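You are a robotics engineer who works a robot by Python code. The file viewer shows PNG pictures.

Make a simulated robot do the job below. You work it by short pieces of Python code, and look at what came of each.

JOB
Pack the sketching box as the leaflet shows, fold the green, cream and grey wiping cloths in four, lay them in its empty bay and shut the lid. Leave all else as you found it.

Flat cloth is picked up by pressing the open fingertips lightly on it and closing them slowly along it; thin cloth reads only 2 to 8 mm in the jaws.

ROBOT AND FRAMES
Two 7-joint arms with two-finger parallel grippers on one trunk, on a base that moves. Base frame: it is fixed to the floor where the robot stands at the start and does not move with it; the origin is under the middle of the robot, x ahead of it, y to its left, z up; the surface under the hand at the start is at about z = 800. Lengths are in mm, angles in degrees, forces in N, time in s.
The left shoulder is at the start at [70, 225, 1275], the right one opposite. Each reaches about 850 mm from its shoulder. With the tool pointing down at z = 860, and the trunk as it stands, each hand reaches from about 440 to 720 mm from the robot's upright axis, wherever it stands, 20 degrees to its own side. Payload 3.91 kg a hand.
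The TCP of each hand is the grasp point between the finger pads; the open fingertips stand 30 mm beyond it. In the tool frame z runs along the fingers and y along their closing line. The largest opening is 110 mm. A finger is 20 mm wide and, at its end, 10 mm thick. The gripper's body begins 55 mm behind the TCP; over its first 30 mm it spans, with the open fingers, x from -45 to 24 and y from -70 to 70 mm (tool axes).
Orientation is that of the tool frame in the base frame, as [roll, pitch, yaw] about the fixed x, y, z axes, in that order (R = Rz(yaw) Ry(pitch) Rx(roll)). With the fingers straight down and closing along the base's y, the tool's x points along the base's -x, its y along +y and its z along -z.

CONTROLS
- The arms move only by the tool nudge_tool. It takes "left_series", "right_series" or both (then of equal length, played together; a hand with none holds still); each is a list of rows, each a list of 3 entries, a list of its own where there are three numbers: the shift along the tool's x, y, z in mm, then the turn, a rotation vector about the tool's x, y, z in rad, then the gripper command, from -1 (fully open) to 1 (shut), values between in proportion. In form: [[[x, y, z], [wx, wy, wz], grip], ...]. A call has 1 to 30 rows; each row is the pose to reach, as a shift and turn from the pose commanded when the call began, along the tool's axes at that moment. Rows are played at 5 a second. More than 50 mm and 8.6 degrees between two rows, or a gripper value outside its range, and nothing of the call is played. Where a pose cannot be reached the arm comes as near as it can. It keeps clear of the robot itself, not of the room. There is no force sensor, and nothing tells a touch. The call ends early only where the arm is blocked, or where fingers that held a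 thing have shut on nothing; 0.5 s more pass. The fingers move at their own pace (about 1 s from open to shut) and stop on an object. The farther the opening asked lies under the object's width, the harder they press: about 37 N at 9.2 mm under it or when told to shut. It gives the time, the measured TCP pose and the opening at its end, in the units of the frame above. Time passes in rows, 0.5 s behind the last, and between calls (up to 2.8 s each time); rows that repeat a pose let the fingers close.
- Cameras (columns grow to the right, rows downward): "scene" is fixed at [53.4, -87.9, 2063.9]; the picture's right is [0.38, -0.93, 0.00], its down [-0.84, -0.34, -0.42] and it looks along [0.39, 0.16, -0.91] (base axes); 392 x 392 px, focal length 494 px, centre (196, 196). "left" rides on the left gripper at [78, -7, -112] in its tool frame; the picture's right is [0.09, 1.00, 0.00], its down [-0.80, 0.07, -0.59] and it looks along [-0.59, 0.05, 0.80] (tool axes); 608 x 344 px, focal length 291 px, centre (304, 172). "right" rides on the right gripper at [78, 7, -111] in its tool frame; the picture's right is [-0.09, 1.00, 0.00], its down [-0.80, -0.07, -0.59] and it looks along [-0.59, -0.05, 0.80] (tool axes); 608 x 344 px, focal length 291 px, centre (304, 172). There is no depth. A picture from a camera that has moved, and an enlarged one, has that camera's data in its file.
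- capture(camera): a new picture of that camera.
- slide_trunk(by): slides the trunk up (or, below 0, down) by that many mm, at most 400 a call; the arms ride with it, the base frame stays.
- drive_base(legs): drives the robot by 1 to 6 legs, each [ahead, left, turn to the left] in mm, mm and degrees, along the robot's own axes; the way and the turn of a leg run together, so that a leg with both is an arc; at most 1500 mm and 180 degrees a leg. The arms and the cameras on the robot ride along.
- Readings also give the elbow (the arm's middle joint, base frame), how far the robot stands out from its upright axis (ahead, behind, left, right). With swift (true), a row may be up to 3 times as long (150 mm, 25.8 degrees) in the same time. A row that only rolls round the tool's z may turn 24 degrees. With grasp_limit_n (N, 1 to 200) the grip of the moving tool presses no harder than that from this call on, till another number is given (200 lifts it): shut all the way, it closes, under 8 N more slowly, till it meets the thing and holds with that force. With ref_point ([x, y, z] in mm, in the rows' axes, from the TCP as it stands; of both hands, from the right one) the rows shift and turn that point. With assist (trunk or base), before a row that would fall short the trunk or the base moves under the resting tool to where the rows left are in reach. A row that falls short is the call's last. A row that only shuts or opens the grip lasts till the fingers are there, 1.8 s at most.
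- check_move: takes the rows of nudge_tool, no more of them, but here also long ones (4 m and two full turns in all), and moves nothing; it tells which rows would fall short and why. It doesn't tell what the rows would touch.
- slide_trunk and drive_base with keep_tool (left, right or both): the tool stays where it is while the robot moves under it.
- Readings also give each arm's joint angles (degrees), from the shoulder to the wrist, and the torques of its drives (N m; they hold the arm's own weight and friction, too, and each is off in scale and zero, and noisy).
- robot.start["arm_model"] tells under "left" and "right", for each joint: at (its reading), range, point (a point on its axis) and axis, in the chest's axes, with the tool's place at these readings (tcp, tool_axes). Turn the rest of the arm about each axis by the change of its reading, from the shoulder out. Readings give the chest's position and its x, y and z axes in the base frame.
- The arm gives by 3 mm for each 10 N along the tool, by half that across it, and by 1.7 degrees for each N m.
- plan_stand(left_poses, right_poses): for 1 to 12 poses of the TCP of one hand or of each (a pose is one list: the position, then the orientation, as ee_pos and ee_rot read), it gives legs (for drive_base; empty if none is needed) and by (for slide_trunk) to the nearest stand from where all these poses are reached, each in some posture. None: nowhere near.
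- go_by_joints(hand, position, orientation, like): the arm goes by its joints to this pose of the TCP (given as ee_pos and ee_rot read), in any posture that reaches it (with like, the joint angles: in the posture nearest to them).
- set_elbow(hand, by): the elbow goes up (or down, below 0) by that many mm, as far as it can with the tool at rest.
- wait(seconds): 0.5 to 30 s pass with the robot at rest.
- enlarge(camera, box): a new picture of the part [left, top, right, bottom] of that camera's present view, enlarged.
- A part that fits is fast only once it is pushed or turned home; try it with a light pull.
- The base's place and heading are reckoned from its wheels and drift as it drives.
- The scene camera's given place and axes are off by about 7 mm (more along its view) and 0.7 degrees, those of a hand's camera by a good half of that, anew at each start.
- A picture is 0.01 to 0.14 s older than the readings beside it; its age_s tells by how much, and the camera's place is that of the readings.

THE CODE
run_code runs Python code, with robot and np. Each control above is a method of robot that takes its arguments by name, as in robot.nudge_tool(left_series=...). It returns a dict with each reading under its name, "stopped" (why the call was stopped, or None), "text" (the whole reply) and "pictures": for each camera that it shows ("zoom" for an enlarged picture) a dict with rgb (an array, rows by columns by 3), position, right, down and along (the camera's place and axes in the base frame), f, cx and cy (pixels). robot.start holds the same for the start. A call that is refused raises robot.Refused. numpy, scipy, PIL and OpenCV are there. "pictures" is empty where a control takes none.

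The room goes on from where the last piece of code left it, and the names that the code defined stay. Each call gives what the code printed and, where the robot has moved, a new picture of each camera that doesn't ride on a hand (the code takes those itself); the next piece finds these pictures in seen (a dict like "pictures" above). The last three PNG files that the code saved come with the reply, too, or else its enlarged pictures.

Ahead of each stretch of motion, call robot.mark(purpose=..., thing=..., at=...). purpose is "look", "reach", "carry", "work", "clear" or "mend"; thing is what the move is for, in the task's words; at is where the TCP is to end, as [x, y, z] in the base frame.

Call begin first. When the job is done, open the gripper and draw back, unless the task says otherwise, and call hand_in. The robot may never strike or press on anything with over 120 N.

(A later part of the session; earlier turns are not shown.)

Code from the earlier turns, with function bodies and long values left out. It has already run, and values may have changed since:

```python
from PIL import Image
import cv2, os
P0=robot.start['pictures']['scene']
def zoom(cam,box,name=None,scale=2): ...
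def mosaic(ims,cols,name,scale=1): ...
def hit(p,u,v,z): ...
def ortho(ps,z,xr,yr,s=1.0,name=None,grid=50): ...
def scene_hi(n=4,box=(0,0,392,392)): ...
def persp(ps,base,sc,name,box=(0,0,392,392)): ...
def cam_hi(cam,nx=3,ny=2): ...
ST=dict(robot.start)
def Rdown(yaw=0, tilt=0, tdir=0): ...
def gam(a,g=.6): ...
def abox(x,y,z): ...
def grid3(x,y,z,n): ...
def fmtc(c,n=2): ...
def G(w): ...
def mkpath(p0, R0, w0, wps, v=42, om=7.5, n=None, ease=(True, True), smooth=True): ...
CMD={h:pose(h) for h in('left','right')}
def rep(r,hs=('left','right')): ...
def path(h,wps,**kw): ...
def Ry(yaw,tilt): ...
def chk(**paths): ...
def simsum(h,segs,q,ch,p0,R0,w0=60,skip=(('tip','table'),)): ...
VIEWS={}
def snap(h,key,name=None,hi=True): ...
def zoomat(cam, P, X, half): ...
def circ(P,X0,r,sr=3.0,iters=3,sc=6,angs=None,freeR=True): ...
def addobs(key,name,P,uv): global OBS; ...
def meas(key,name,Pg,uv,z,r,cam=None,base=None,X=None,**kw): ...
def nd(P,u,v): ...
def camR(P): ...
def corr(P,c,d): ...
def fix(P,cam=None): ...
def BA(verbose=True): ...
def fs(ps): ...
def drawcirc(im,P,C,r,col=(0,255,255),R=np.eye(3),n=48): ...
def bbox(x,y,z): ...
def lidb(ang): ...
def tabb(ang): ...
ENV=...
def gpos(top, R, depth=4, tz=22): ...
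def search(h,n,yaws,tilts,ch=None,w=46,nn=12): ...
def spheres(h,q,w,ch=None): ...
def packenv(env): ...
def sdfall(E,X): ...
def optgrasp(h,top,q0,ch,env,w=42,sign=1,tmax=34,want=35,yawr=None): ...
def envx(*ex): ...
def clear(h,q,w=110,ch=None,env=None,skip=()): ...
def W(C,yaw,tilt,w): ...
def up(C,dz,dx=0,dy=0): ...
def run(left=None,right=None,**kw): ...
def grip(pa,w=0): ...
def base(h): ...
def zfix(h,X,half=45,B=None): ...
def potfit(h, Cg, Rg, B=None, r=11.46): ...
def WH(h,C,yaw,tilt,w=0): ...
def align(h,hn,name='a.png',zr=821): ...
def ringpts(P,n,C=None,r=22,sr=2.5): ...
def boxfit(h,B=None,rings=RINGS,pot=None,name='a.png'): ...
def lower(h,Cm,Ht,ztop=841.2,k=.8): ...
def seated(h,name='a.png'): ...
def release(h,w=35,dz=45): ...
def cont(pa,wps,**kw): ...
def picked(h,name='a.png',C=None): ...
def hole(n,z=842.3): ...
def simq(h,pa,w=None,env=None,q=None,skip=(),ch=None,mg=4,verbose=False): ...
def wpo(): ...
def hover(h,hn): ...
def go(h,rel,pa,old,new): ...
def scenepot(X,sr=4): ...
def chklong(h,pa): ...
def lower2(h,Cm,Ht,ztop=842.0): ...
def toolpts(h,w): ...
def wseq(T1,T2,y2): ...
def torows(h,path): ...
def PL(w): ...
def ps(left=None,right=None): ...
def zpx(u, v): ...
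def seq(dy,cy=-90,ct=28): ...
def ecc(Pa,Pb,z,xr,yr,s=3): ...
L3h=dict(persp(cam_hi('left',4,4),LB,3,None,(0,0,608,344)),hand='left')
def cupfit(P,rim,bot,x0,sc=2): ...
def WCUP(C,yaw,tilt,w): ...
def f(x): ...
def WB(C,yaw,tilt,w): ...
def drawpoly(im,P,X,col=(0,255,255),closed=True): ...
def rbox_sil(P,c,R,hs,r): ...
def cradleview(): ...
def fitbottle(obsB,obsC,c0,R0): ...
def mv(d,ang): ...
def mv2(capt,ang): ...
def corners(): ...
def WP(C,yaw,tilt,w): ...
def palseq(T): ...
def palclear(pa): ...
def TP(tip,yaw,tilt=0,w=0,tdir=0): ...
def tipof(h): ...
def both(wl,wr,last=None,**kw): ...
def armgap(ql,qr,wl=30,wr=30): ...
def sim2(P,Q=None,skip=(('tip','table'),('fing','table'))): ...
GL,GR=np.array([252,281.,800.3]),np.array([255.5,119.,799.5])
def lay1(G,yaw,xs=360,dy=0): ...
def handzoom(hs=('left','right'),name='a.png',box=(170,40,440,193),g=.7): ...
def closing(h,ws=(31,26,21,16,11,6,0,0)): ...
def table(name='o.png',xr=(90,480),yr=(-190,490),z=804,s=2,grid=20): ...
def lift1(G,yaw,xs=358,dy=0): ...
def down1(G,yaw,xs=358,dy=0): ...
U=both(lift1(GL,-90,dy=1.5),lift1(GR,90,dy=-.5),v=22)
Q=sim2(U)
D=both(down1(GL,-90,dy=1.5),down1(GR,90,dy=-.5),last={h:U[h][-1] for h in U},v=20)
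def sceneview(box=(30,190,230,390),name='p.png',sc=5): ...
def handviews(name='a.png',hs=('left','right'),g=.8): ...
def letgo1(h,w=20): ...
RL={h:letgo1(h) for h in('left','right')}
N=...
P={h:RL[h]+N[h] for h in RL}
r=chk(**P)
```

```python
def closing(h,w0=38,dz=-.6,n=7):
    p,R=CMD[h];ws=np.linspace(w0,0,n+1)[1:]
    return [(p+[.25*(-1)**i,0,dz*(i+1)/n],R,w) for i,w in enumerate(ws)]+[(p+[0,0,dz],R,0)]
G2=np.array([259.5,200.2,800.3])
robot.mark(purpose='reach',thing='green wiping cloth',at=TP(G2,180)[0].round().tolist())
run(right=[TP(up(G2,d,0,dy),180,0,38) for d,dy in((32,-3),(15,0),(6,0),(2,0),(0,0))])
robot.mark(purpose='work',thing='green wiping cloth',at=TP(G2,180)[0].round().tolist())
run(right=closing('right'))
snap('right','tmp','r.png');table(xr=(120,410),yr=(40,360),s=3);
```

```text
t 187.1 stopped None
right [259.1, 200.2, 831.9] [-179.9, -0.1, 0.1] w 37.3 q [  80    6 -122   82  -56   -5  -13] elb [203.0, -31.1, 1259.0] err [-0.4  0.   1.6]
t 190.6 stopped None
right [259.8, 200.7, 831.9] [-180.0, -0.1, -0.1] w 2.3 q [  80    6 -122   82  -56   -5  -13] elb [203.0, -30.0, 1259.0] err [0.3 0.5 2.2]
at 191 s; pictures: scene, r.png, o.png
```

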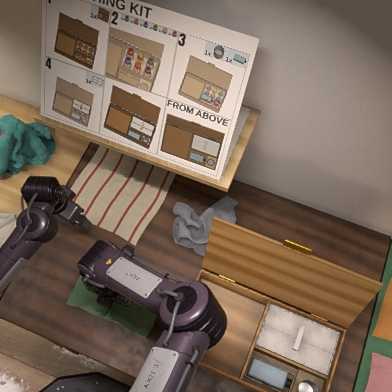

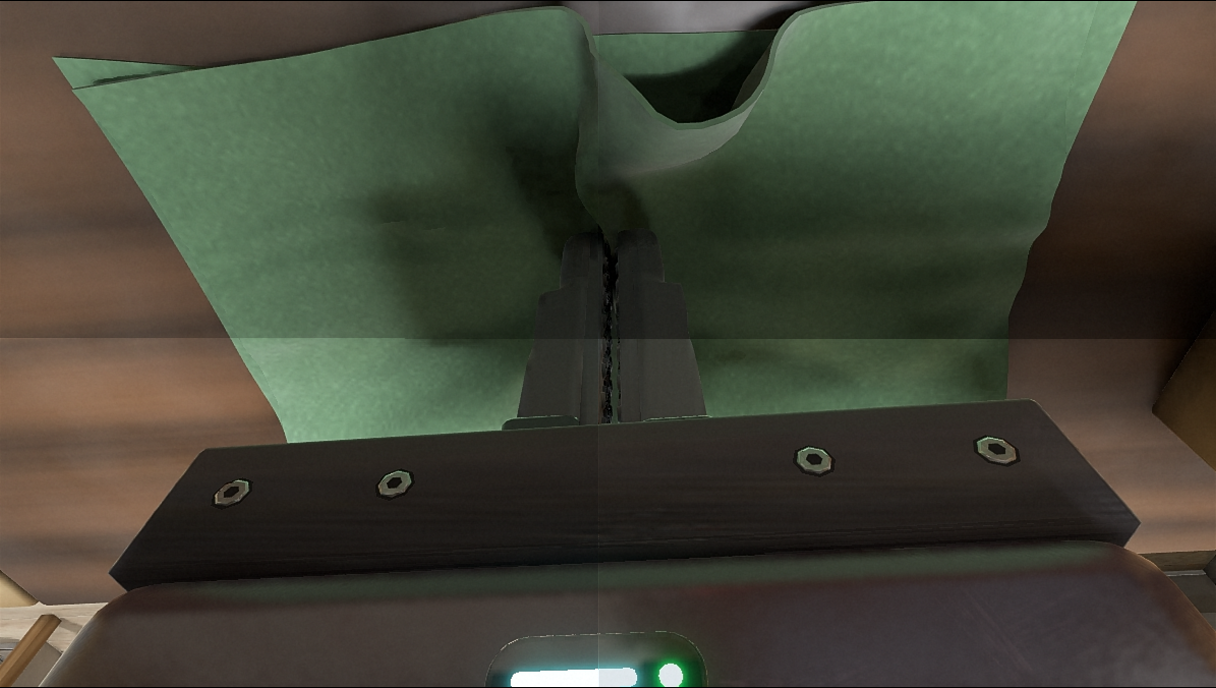

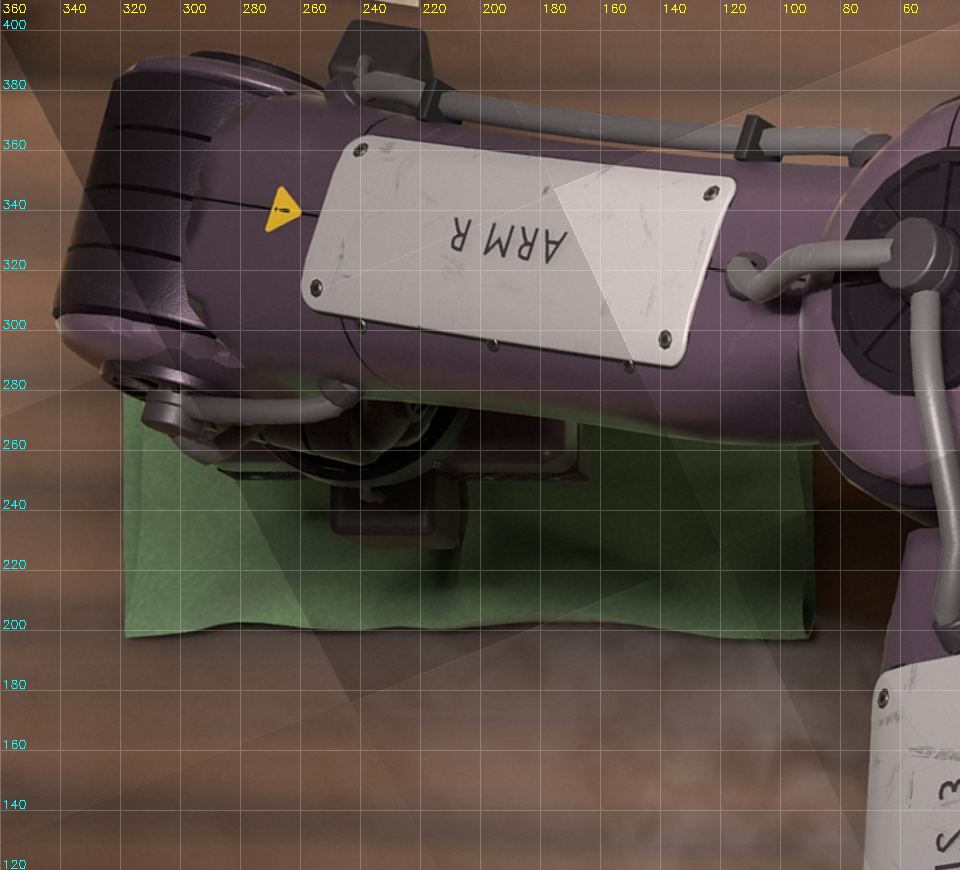

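```python
V=fix(VIEWS['tmp'])
print('lower corner',hit(V,53,58,801.5).round(1),'top corner',hit(V,73,90,803).round(1),'lower far edge',hit(V,600,34,801.5).round(1),hit(V,770,31,801.5).round(1),'right end',hit(V,1137,2,802).round(1),hit(V,1008,395,802).round(1))
B=base('right');Rh_=fix(persp(cam_hi('right',3,3),B,2.5,None,(0,0,608,344)),'right')
ortho(Rh_,802,(190,350),(60,340),4,'a.png',grid=20)
z=zoom('scene',[70,295,160,345]);print(z['rgb'].shape);mosaic([gam(z['rgb'],.6)],1,'b.png',3)
```

```text
lower corner [322.5 319.8 801.5] top corner [316.1 318.2 803. ] lower far edge [316.6 198.7 801.5] [313.9 162.3 801.5] right end [312.7  87.2 802. ] [203.6  79.8 802. ]
(392, 392, 3)
at 191 s; pictures: a.png, b.png
```

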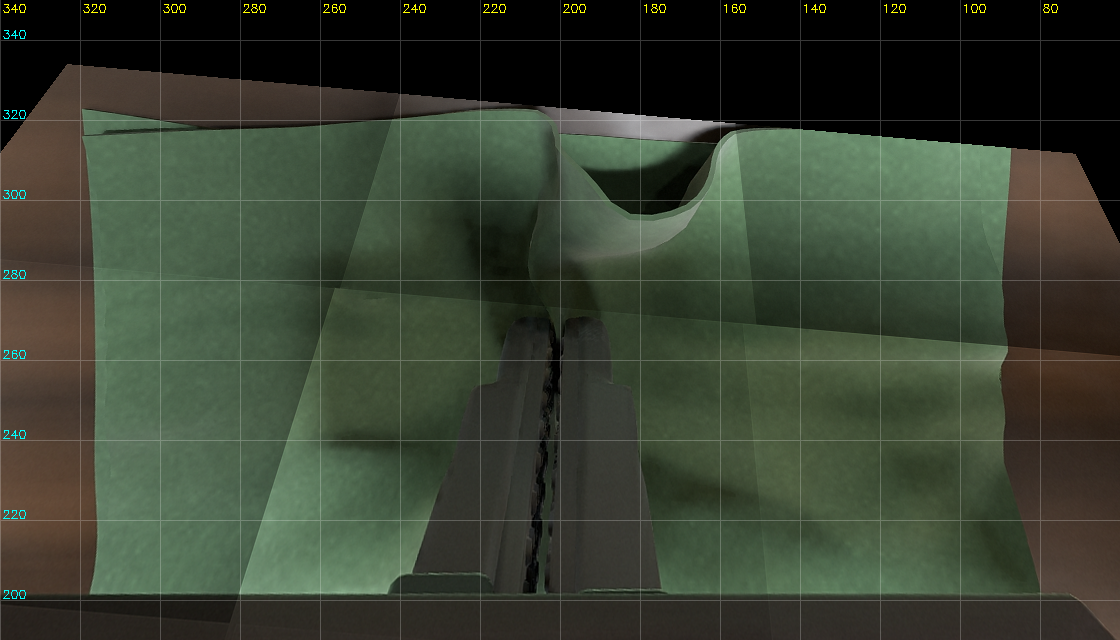

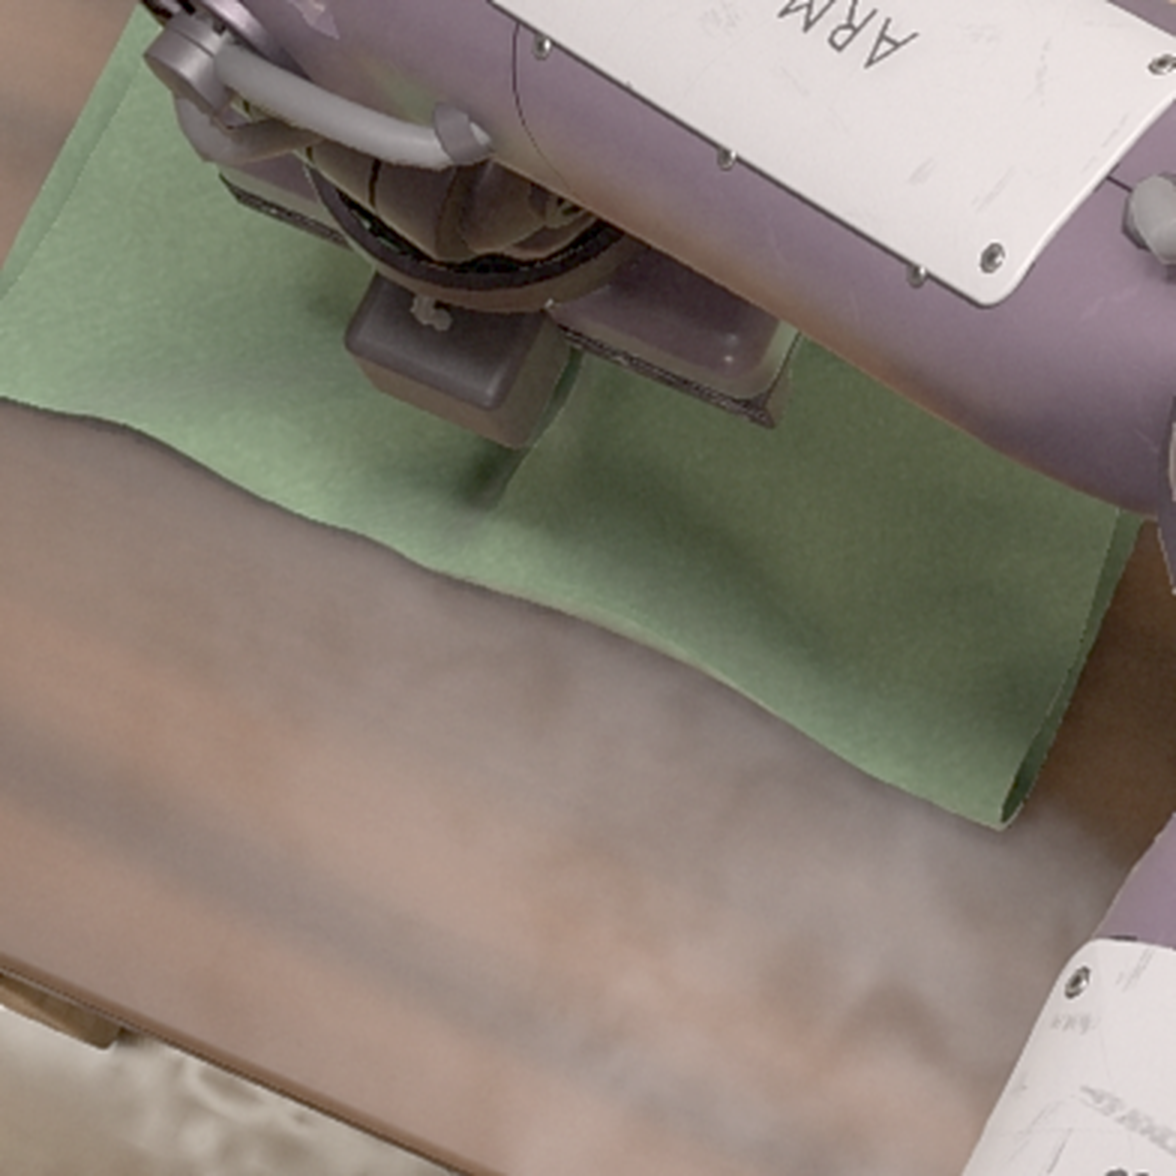

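```python
run(right=[TP(up(G2,d),180,0,0) for d in(6,18,32,42)])
snap('right','tmp','r.png');
```

```text
t 191.8 stopped None
right [259.4, 200.5, 872.7] [-179.9, -0.1, -0.1] w 2.0 q [  85    9 -119   88  -60   -5  -10] elb [206.0, -43.0, 1283.0] err [-0.1  0.3  0.4]
at 192 s; pictures: scene, r.png
```

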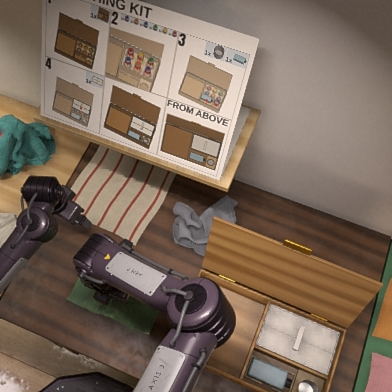

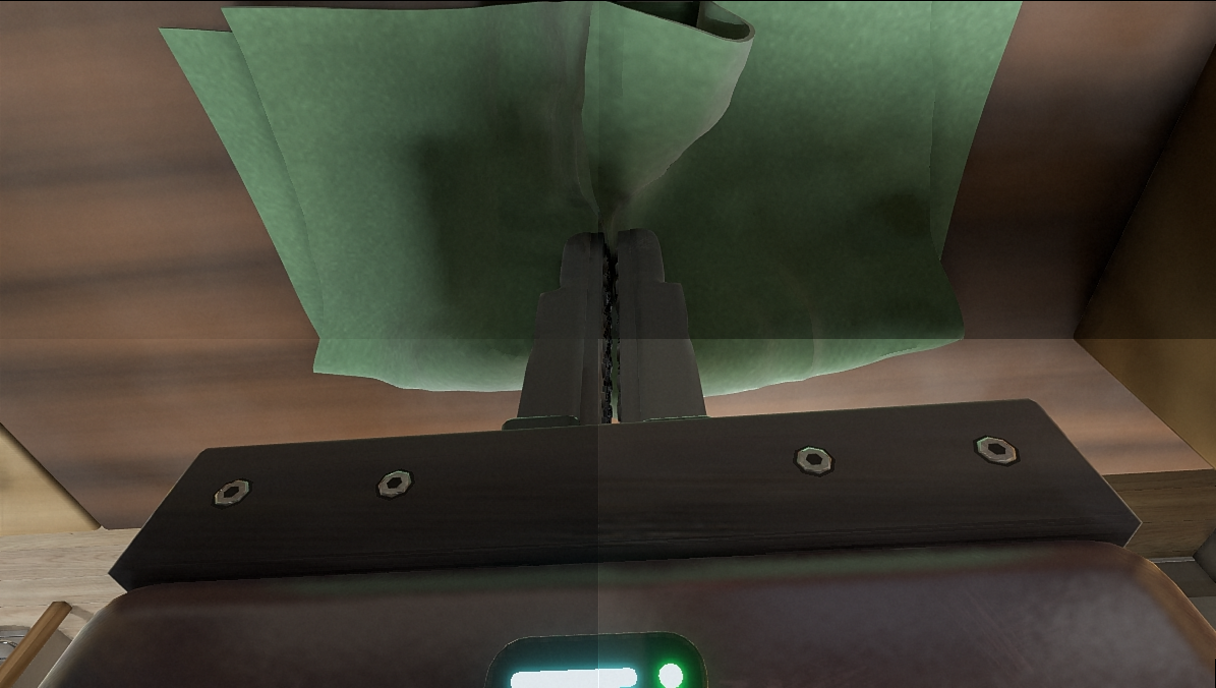

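```python
robot.mark(purpose='mend',thing='green wiping cloth',at=TP(G2,180)[0].round().tolist())
pa=[TP(up(G2,d),180,0,0) for d in(30,17,7,2.5,1.2)]+[TP(up(G2,1.2,.25*(-1)**i),180,0,w) for i,w in enumerate((8,16,24,32,40,48,56,62))]
run(right=pa)
snap('right','tmp','r.png');table(xr=(120,410),yr=(40,360),s=3);
```

```text
t 195.3 stopped None
right [259.4, 200.7, 832.1] [-179.9, 0.0, -0.1] w 61.7 q [  81    6 -123   82  -55   -5  -12] elb [204.0, -30.0, 1261.0] err [0.1 0.5 0.6]
at 195 s; pictures: scene, r.png, o.png
```

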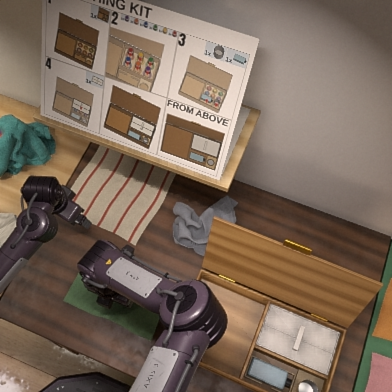

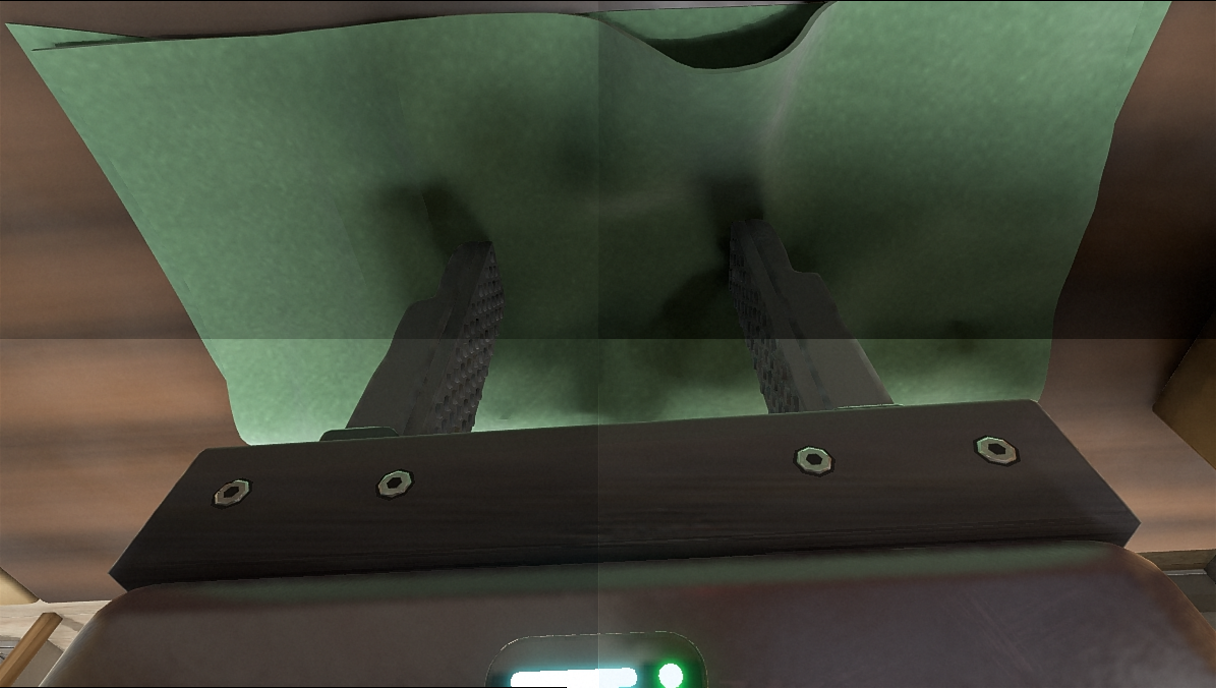

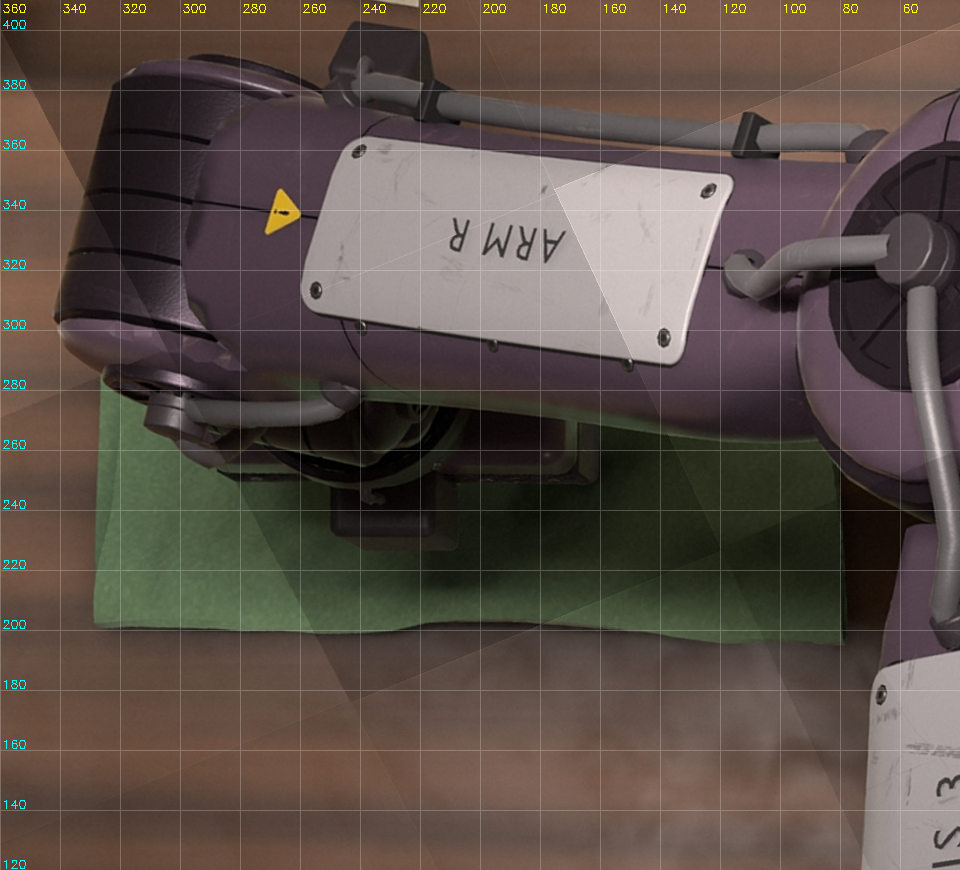

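```python
robot.mark(purpose='work',thing='green wiping cloth',at=TP(G2,180)[0].round().tolist())
run(right=[TP(up(G2,d),180,0,62) for d in(-1,-3.5)])
run(right=closing('right',62,0,12),grasp_limit_n=35)
snap('right','tmp','r.png');table(xr=(120,410),yr=(40,360),s=3);
```

```text
t 195.9 stopped None
right [259.4, 201.0, 831.8] [-180.0, -0.1, -0.1] w 61.7 q [  81    6 -123   82  -56   -5  -13] elb [204.0, -29.0, 1260.0] err [-0.1  0.8  5. ]
t 205.9 stopped None
right [260.5, 201.3, 831.8] [-180.0, -0.2, 0.1] w 6.6 q [  81    6 -122   82  -56   -5  -13] elb [204.0, -28.0, 1260.0] err [1.  1.1 5. ]
at 206 s; pictures: scene, r.png, o.png
```

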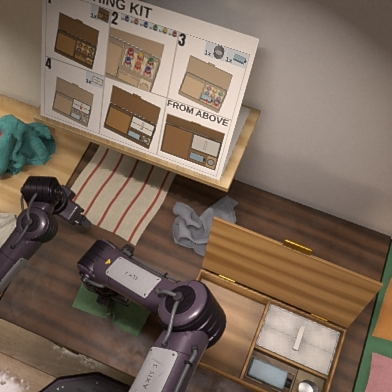

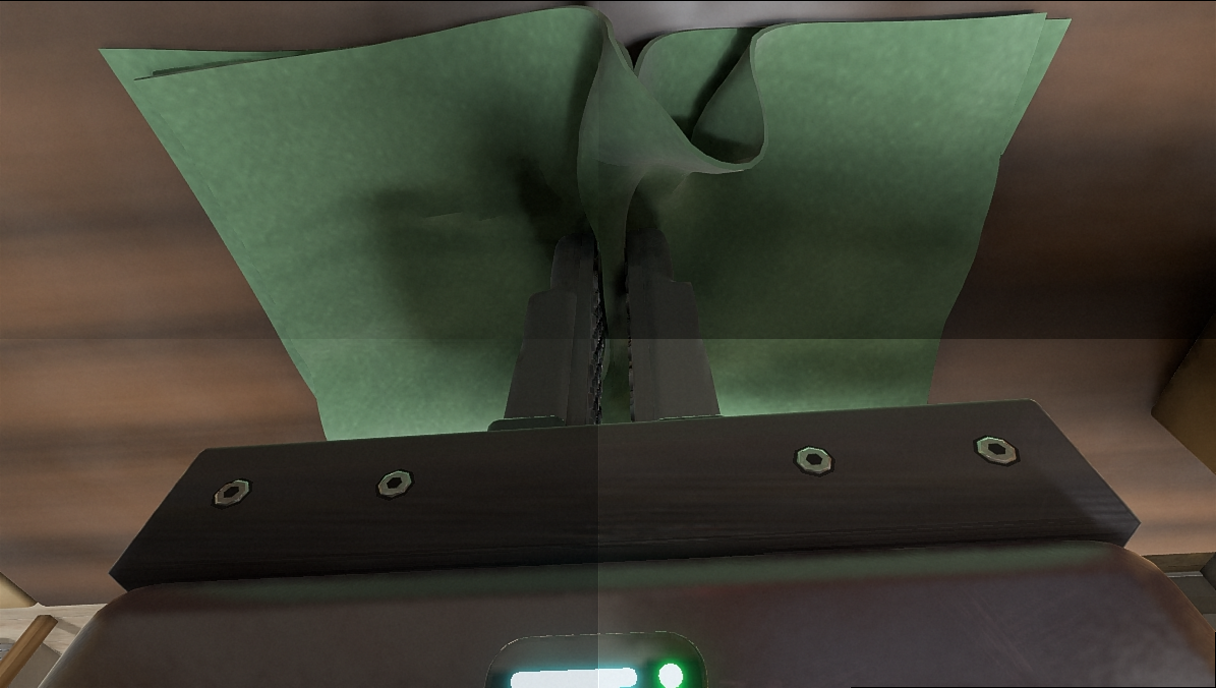

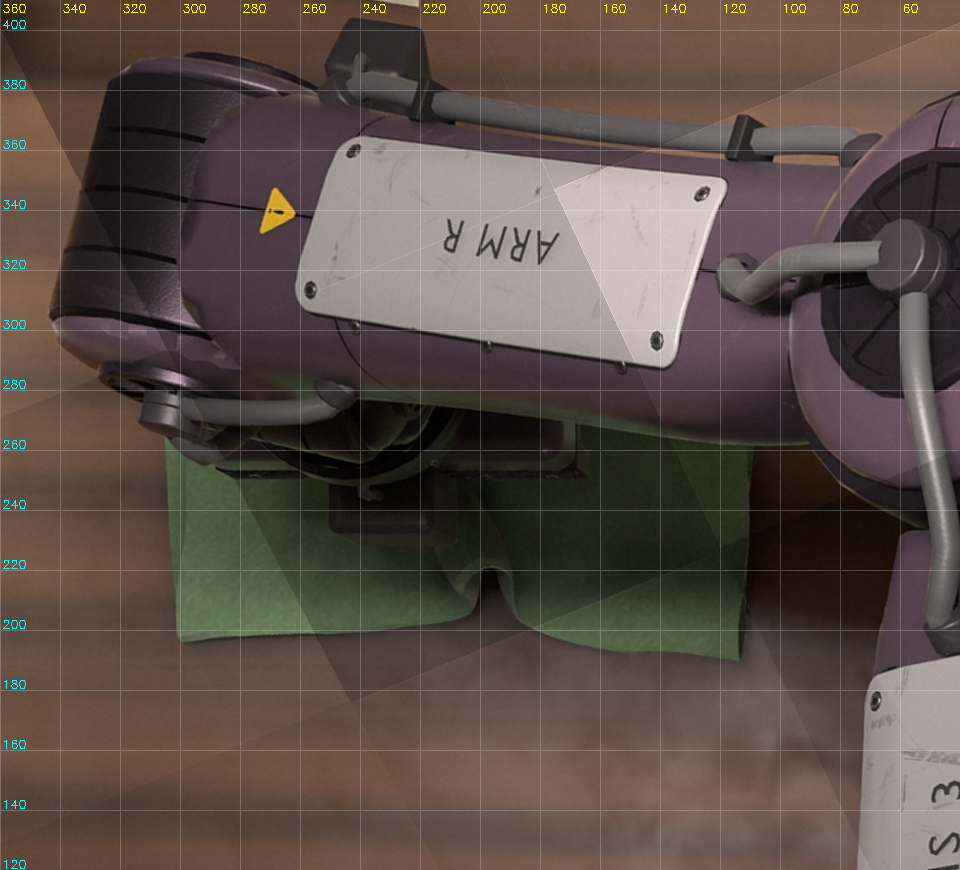

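```python
BY=-70.5
wp=[TP([260,200,830],180),TP([262,196,900],176,2),TP([272,160,972],160,6),TP([295,60,992],125,12),TP([325,-45,985],95,16),TP([358,BY,950],89,18),TP([364,BY,930],89,18)]
pa=path('right',wp,v=30,om=7.5);q=simq('right',pa,7)
dn=mkpath(*pa[-1],[TP([362,BY,908],89,18),TP([342,BY,888],89,19),TP([305,BY,858],89,22),TP([272,BY,833],89,24),TP([252,BY,821],89,25)],v=18);simq('right',dn,22,q=q)
r=chk(right=(pa+dn)[1:31]);assert 'every row' in r['text']
robot.mark(purpose='carry',thing='green wiping cloth',at=dn[-1][0].round().tolist())
run(right=pa)
snap('right','tmp','r.png');sceneview((150,230,300,380),sc=6);
```

```text
right 19 rows q [  92   58 -113  102  -55  -16   42] elb [  84. -258. 1318.] err0.0 lim12@9 j5 | tip-table:13@0 tip-lid:38@18 body-lid:38@18 fing-table:40@0 fing-lid:48@18 tip-bw:65@18 body-tab:70@17
right 11 rows q [  75   68 -126  114  -20  -37   27] elb [  33. -284. 1277.] err0.0 lim21@10 j3 | fing-fw:9@10 tip-table:12@10 body-fw:13@10 tip-lid:28@1 tip-fw:30@10 fing-table:34@10 body-lid:35@1
['every row is in reach']
t 210.8 stopped None
right [353.7, -70.4, 958.8] [-161.9, 0.3, -90.9] w 3.3 q [  92   59 -113  104  -55  -17   43] elb [82.0, -262.0, 1318.0] err [-1.   0.1  0.3]
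at 211 s; pictures: scene, r.png, p.png
```

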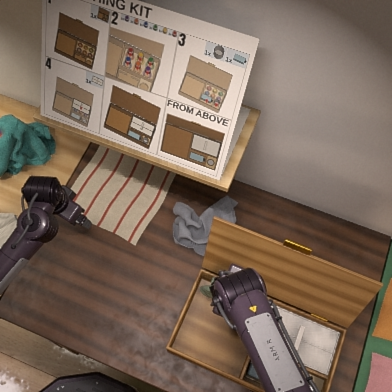

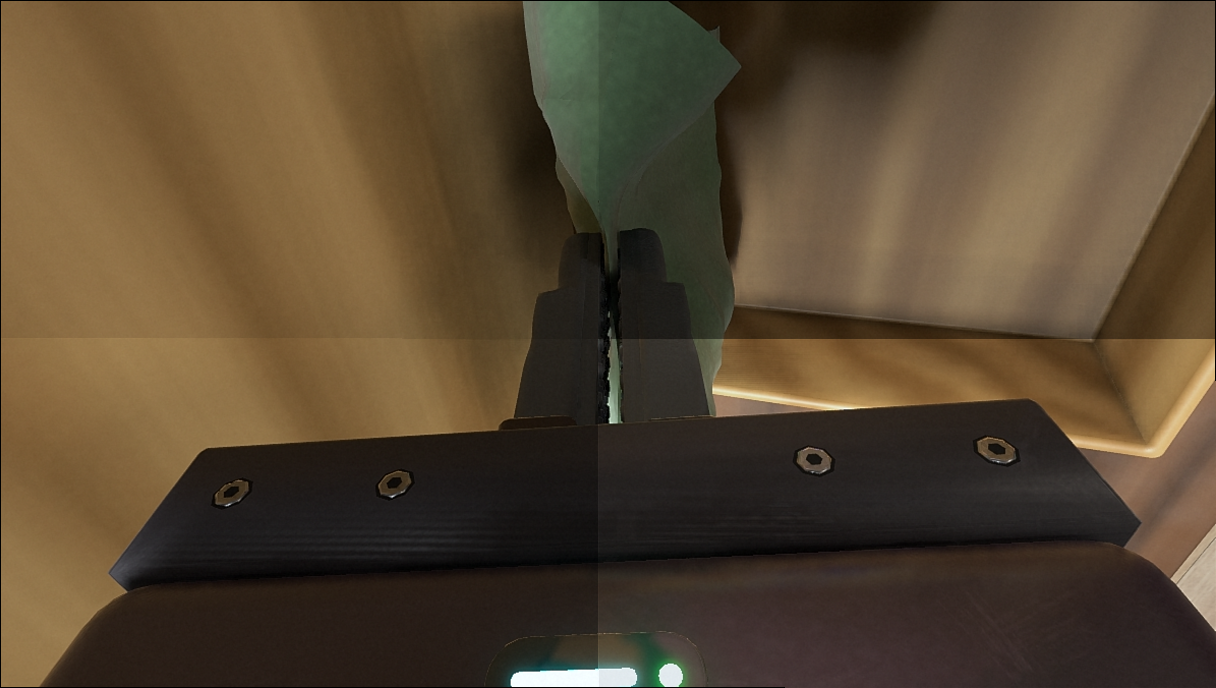

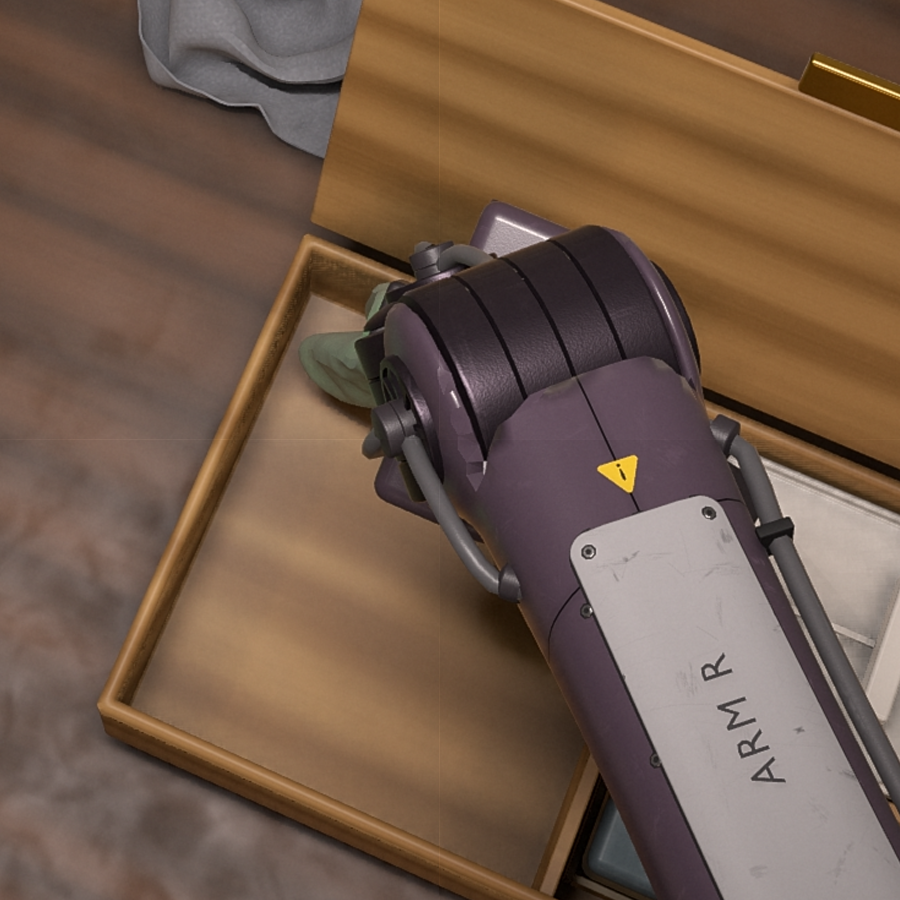

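```python
run(right=dn)
snap('right','tmp','r.png');sceneview((150,250,290,390),sc=6);
```

```text
t 213.7 stopped None
right [239.3, -70.4, 848.3] [-154.9, 0.4, -90.9] w 3.3 q [  73   69 -123  115  -21  -38   26] elb [27.0, -289.0, 1272.0] err [-0.   0.1  0.1]
at 214 s; pictures: scene, r.png, p.png
```

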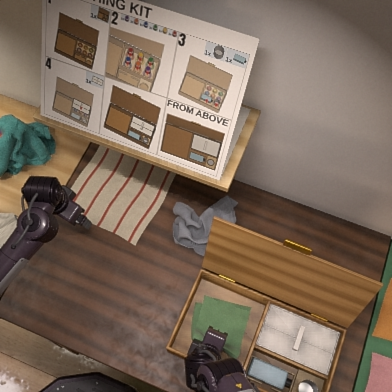

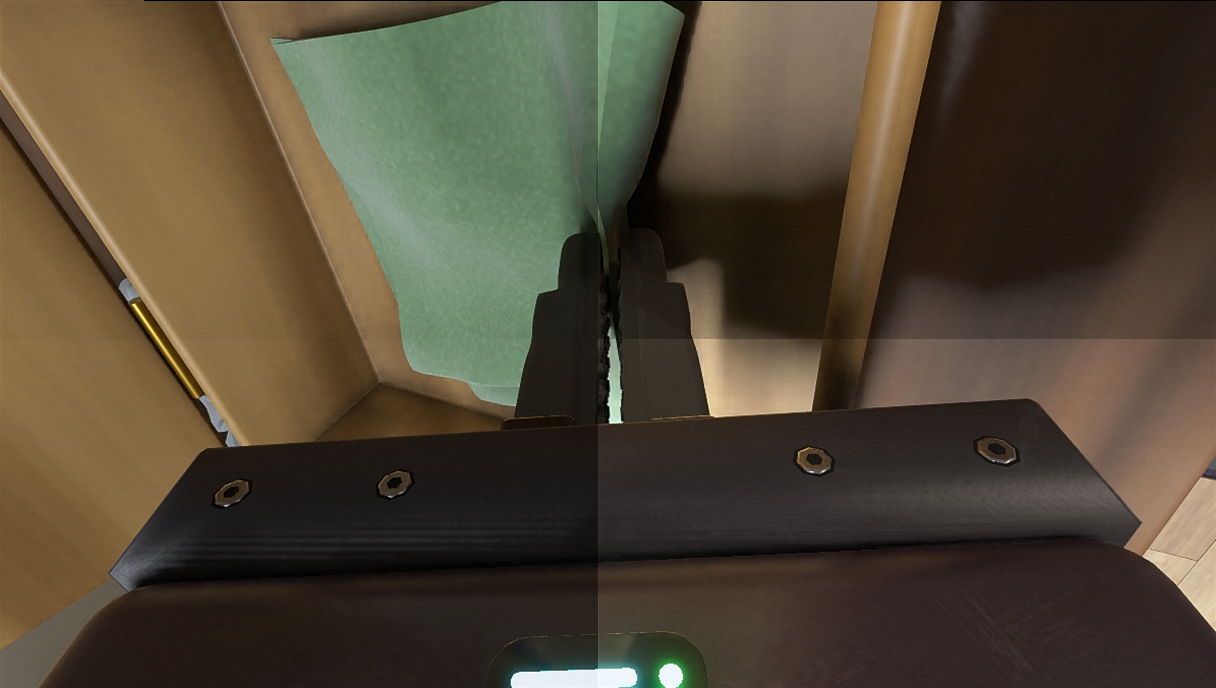

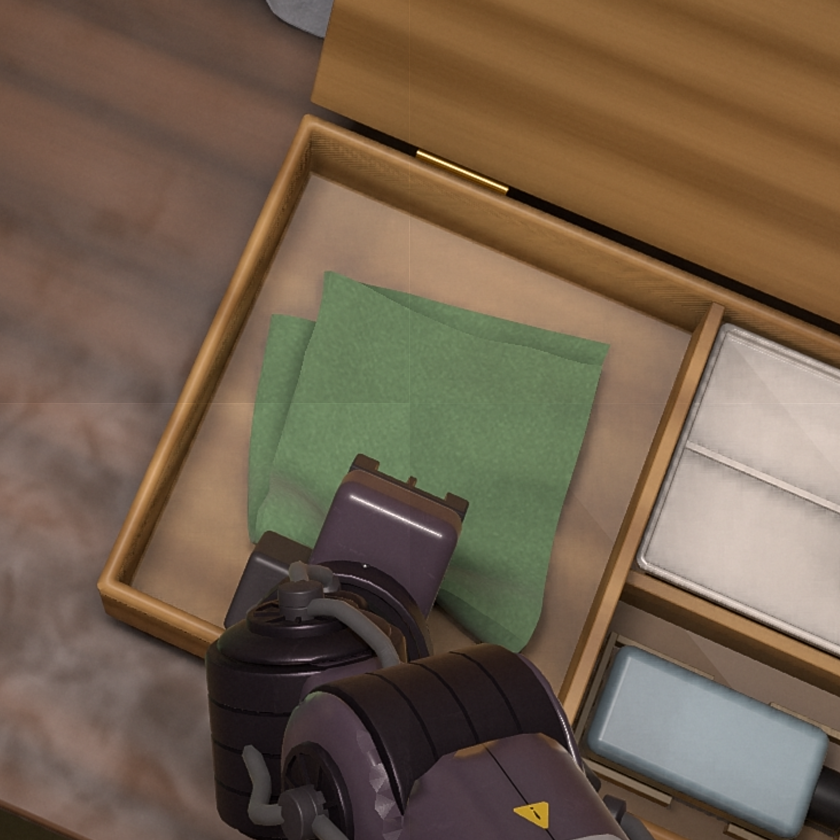

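```python
def bay(name='o.png',z=814): return table(name,xr=(180,400),yr=(-175,35),z=z,s=4.5)
bay();
```

```text
at 214 s; pictures: o.png
```

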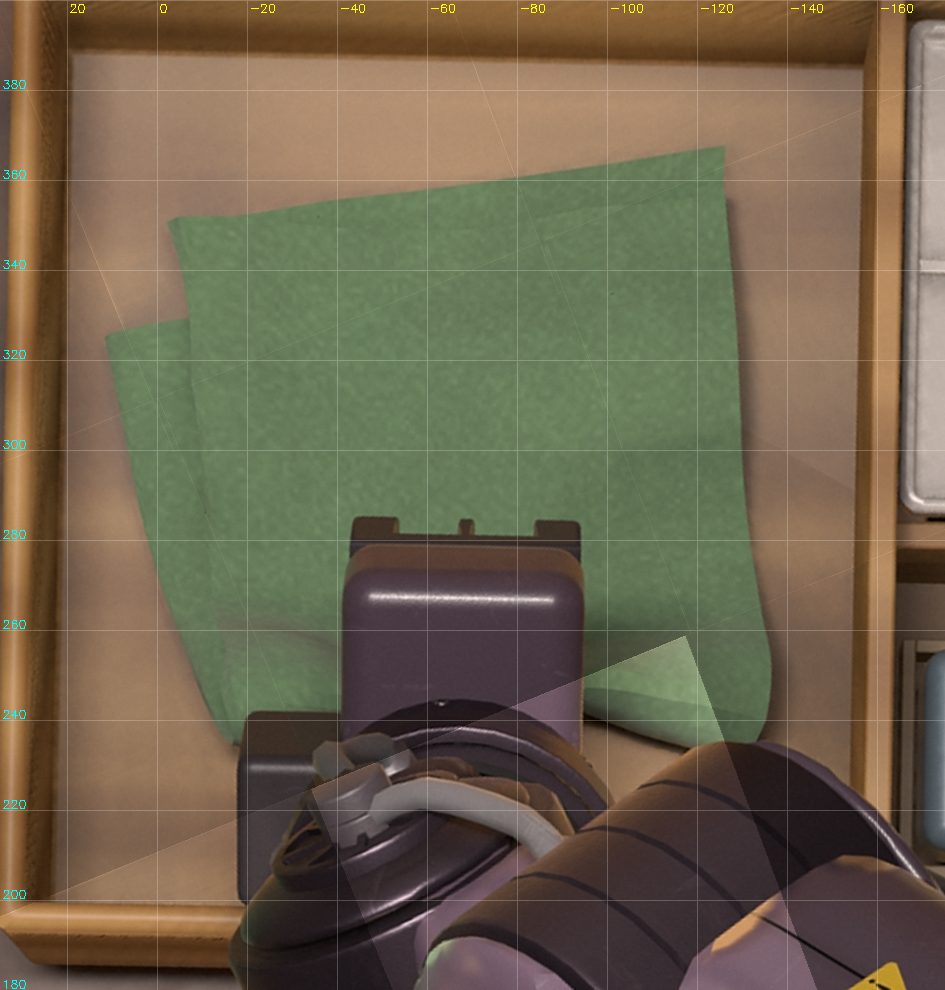

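```python
pa=[TP([249,BY,821],89,25,22),TP([244,BY,821.5],89,22,22),TP([238,BY,823],89,17,22),TP([232,BY,829],89,11,22),TP([228,BY,848],89,8,22),TP([228,BY+5,885],89,5,22)]
pa=cont(pa,[TP([240,20,915],90,3,36),TP([262,140,900],90,0,36)],ease=(False,True))
simq('right',pa);r=chk(right=pa);assert 'every row' in r['text']
robot.mark(purpose='clear',thing='green wiping cloth',at=pa[-1][0].round().tolist())
run(right=pa);bay();
ortho(fix(snap('left','L6')),802,(390,700),(170,500),2.5,'a.png',grid=20)
Lc=fix(L3h,'left');print('cream far corners',hit(Lc,819*1.5,251*1.5,802.6).round(1),hit(fix(VIEWS['L2']),1068,442,802.6).round(1),hit(fix(VIEWS['L2']),795,426,802.6).round(1))
```

```text
right 13 rows q [  84   25 -106   99  -72   -8   74] elb [ 189. -122. 1282.] err0.0 lim11@11 j5 | fing-fw:5@1 tip-table:12@0 tip-fw:12@4 body-fw:14@0 fing-table:34@0 roll-fw:43@0 tip-lw:43@7
['every row is in reach']
t 217.5 stopped None
right [261.2, 139.2, 929.4] [-179.9, 0.2, -90.2] w 36.3 q [  83   25 -105  100  -73  -10   74] elb [187.0, -126.0, 1280.0] err [-0.8 -0.8 -0.6]
cream far corners [660.7 205.3 802.6] [671.2 456.4 802.6] [665.2 226.  802.6]
at 218 s; pictures: scene, o.png, a.png
```

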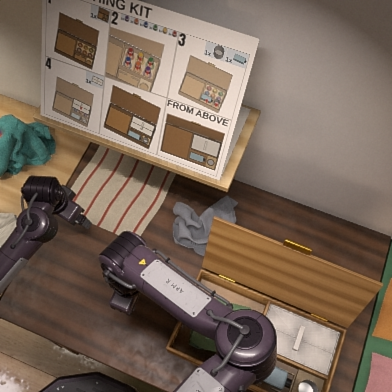

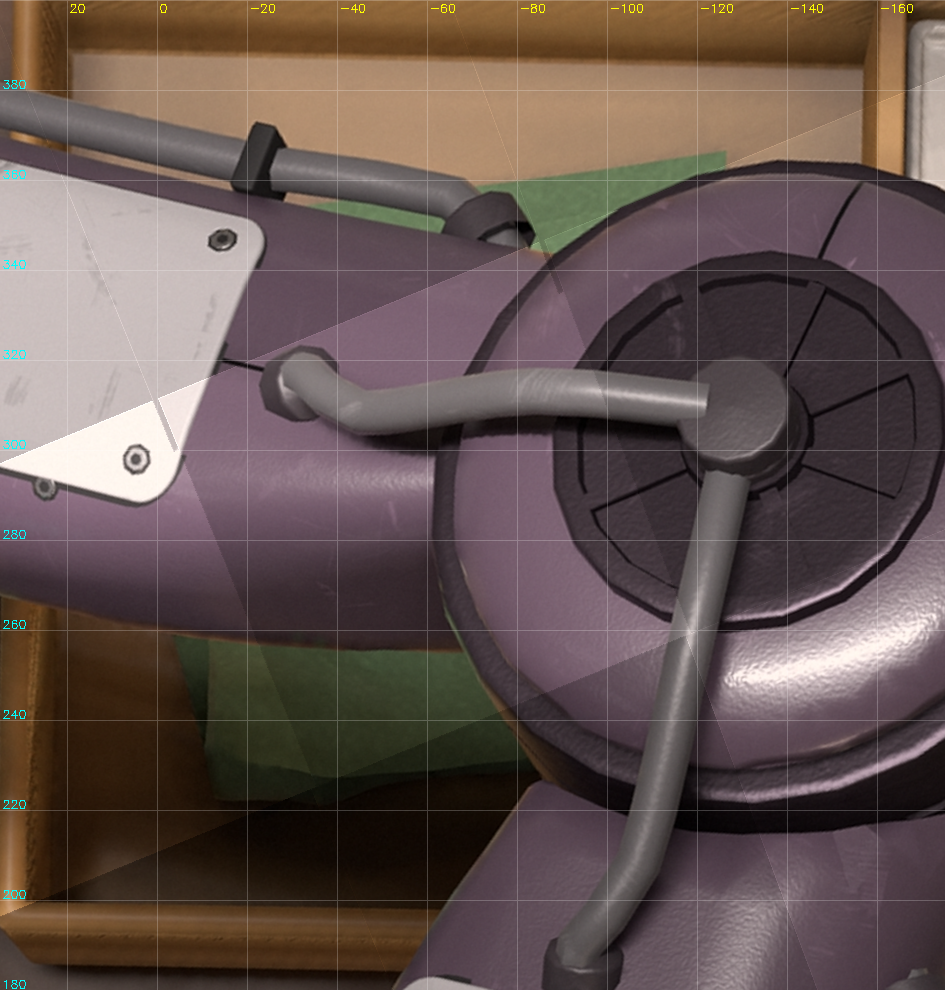

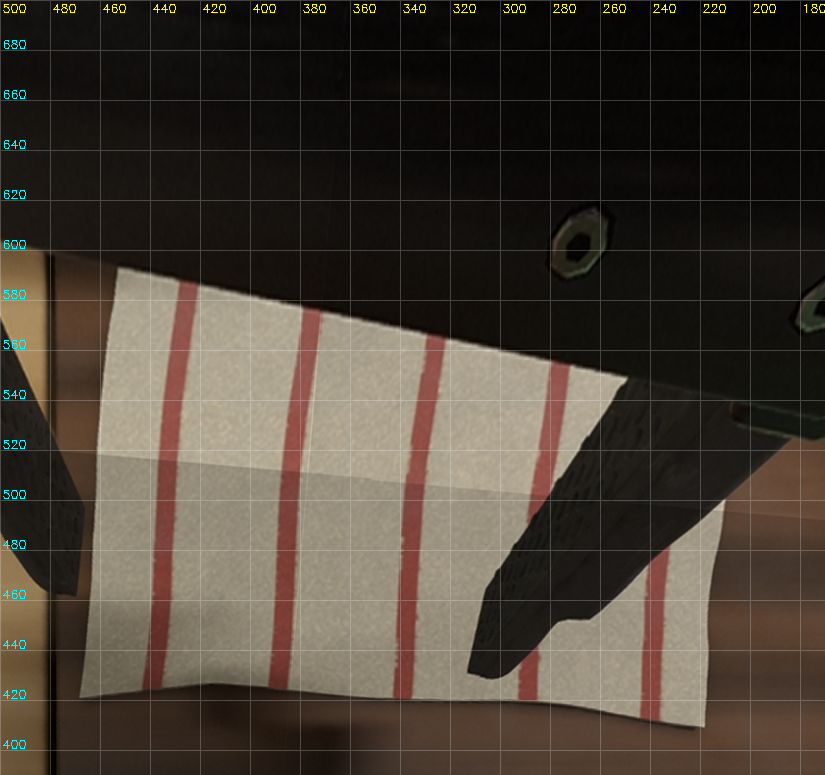

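```python
ENV['grey']=abox((455,600),(15,170),(800,840))
def TL(p,tilt,yaw=-3,w=92):
    # p: lowest fingertip edge
    R=Rdown(yaw,tilt,yaw);return (np.array(p,float)-R@[10*(tilt>0),0,30],R,w)
a=np.array([441,343.5,800.9]);b=np.array([226,322,800.9])
pl=path('left',[TL(up(a,30,-6,8),12),TL(up(a,6),12)])+[TL(up(a,2),12),TL(a,12)]
pd=mkpath(*pl[-1],[TL(b,18,-1)],v=20)
q=simq('left',pl+pd,skip=(('tip','table'),('fing','table')));r=chk(left=pl+pd);assert 'every row' in r['text']
print(armgap(q,np.array(ST['right_joint angles']),92,36))
robot.mark(purpose='reach',thing='cream wiping cloth',at=pl[-1][0].round().tolist())
run(left=pl);print(ST['left_joint torques'])
```

```text
left 19 rows q [-16   1 -28 107  47 -70 -22] elb [-157.  429. 1025.] err0.1 lim12@5 j2 | w6-shelf:68@1 body-table:77@18 tip-shirts:87@0 w6-leaf:87@1 fing-shirts:90@0 roll-shelf:95@0 cam-table:100@18
['every row is in reach']
(np.float64(68.86163921811833), 'w6', 'body')
t 219.1 stopped None
left [445.2, 342.9, 833.1] [-179.9, 12.0, 176.8] w 91.4 q [ 25 -10  -7  61  28 -73 -22] elb [52.0, 378.0, 1061.0] err [ 0.7 -0.4  0.8]
[13.41, -4.87, 0.51, 7.11, -0.1, 0.08, 0.07]
at 219 s; pictures: scene
```

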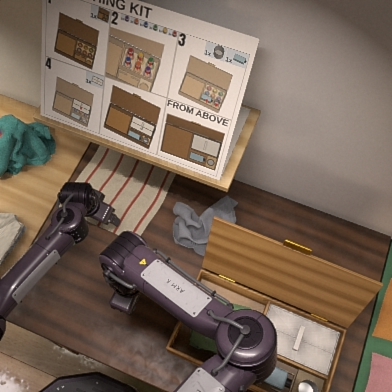

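```python
pd=[TL(up(a,-1),12)]+mkpath(*TL(up(a,-1),12),[TL(up(b,-1),18,-1)],v=20)
robot.mark(purpose='work',thing='cream wiping cloth',at=pd[-1][0].round().tolist())
run(left=pd)
table(xr=(150,520),yr=(150,500),s=2.6,z=802);snap('left','tmp','l.png');
```

```text
t 222.2 stopped None
left [227.1, 321.7, 833.1] [180.0, 17.9, 179.2] w 91.4 q [-15   6 -30 108  40 -72 -12] elb [-155.0, 452.0, 1025.0] err [ 0.9 -0.3  1.6]
at 222 s; pictures: scene, o.png, l.png
```

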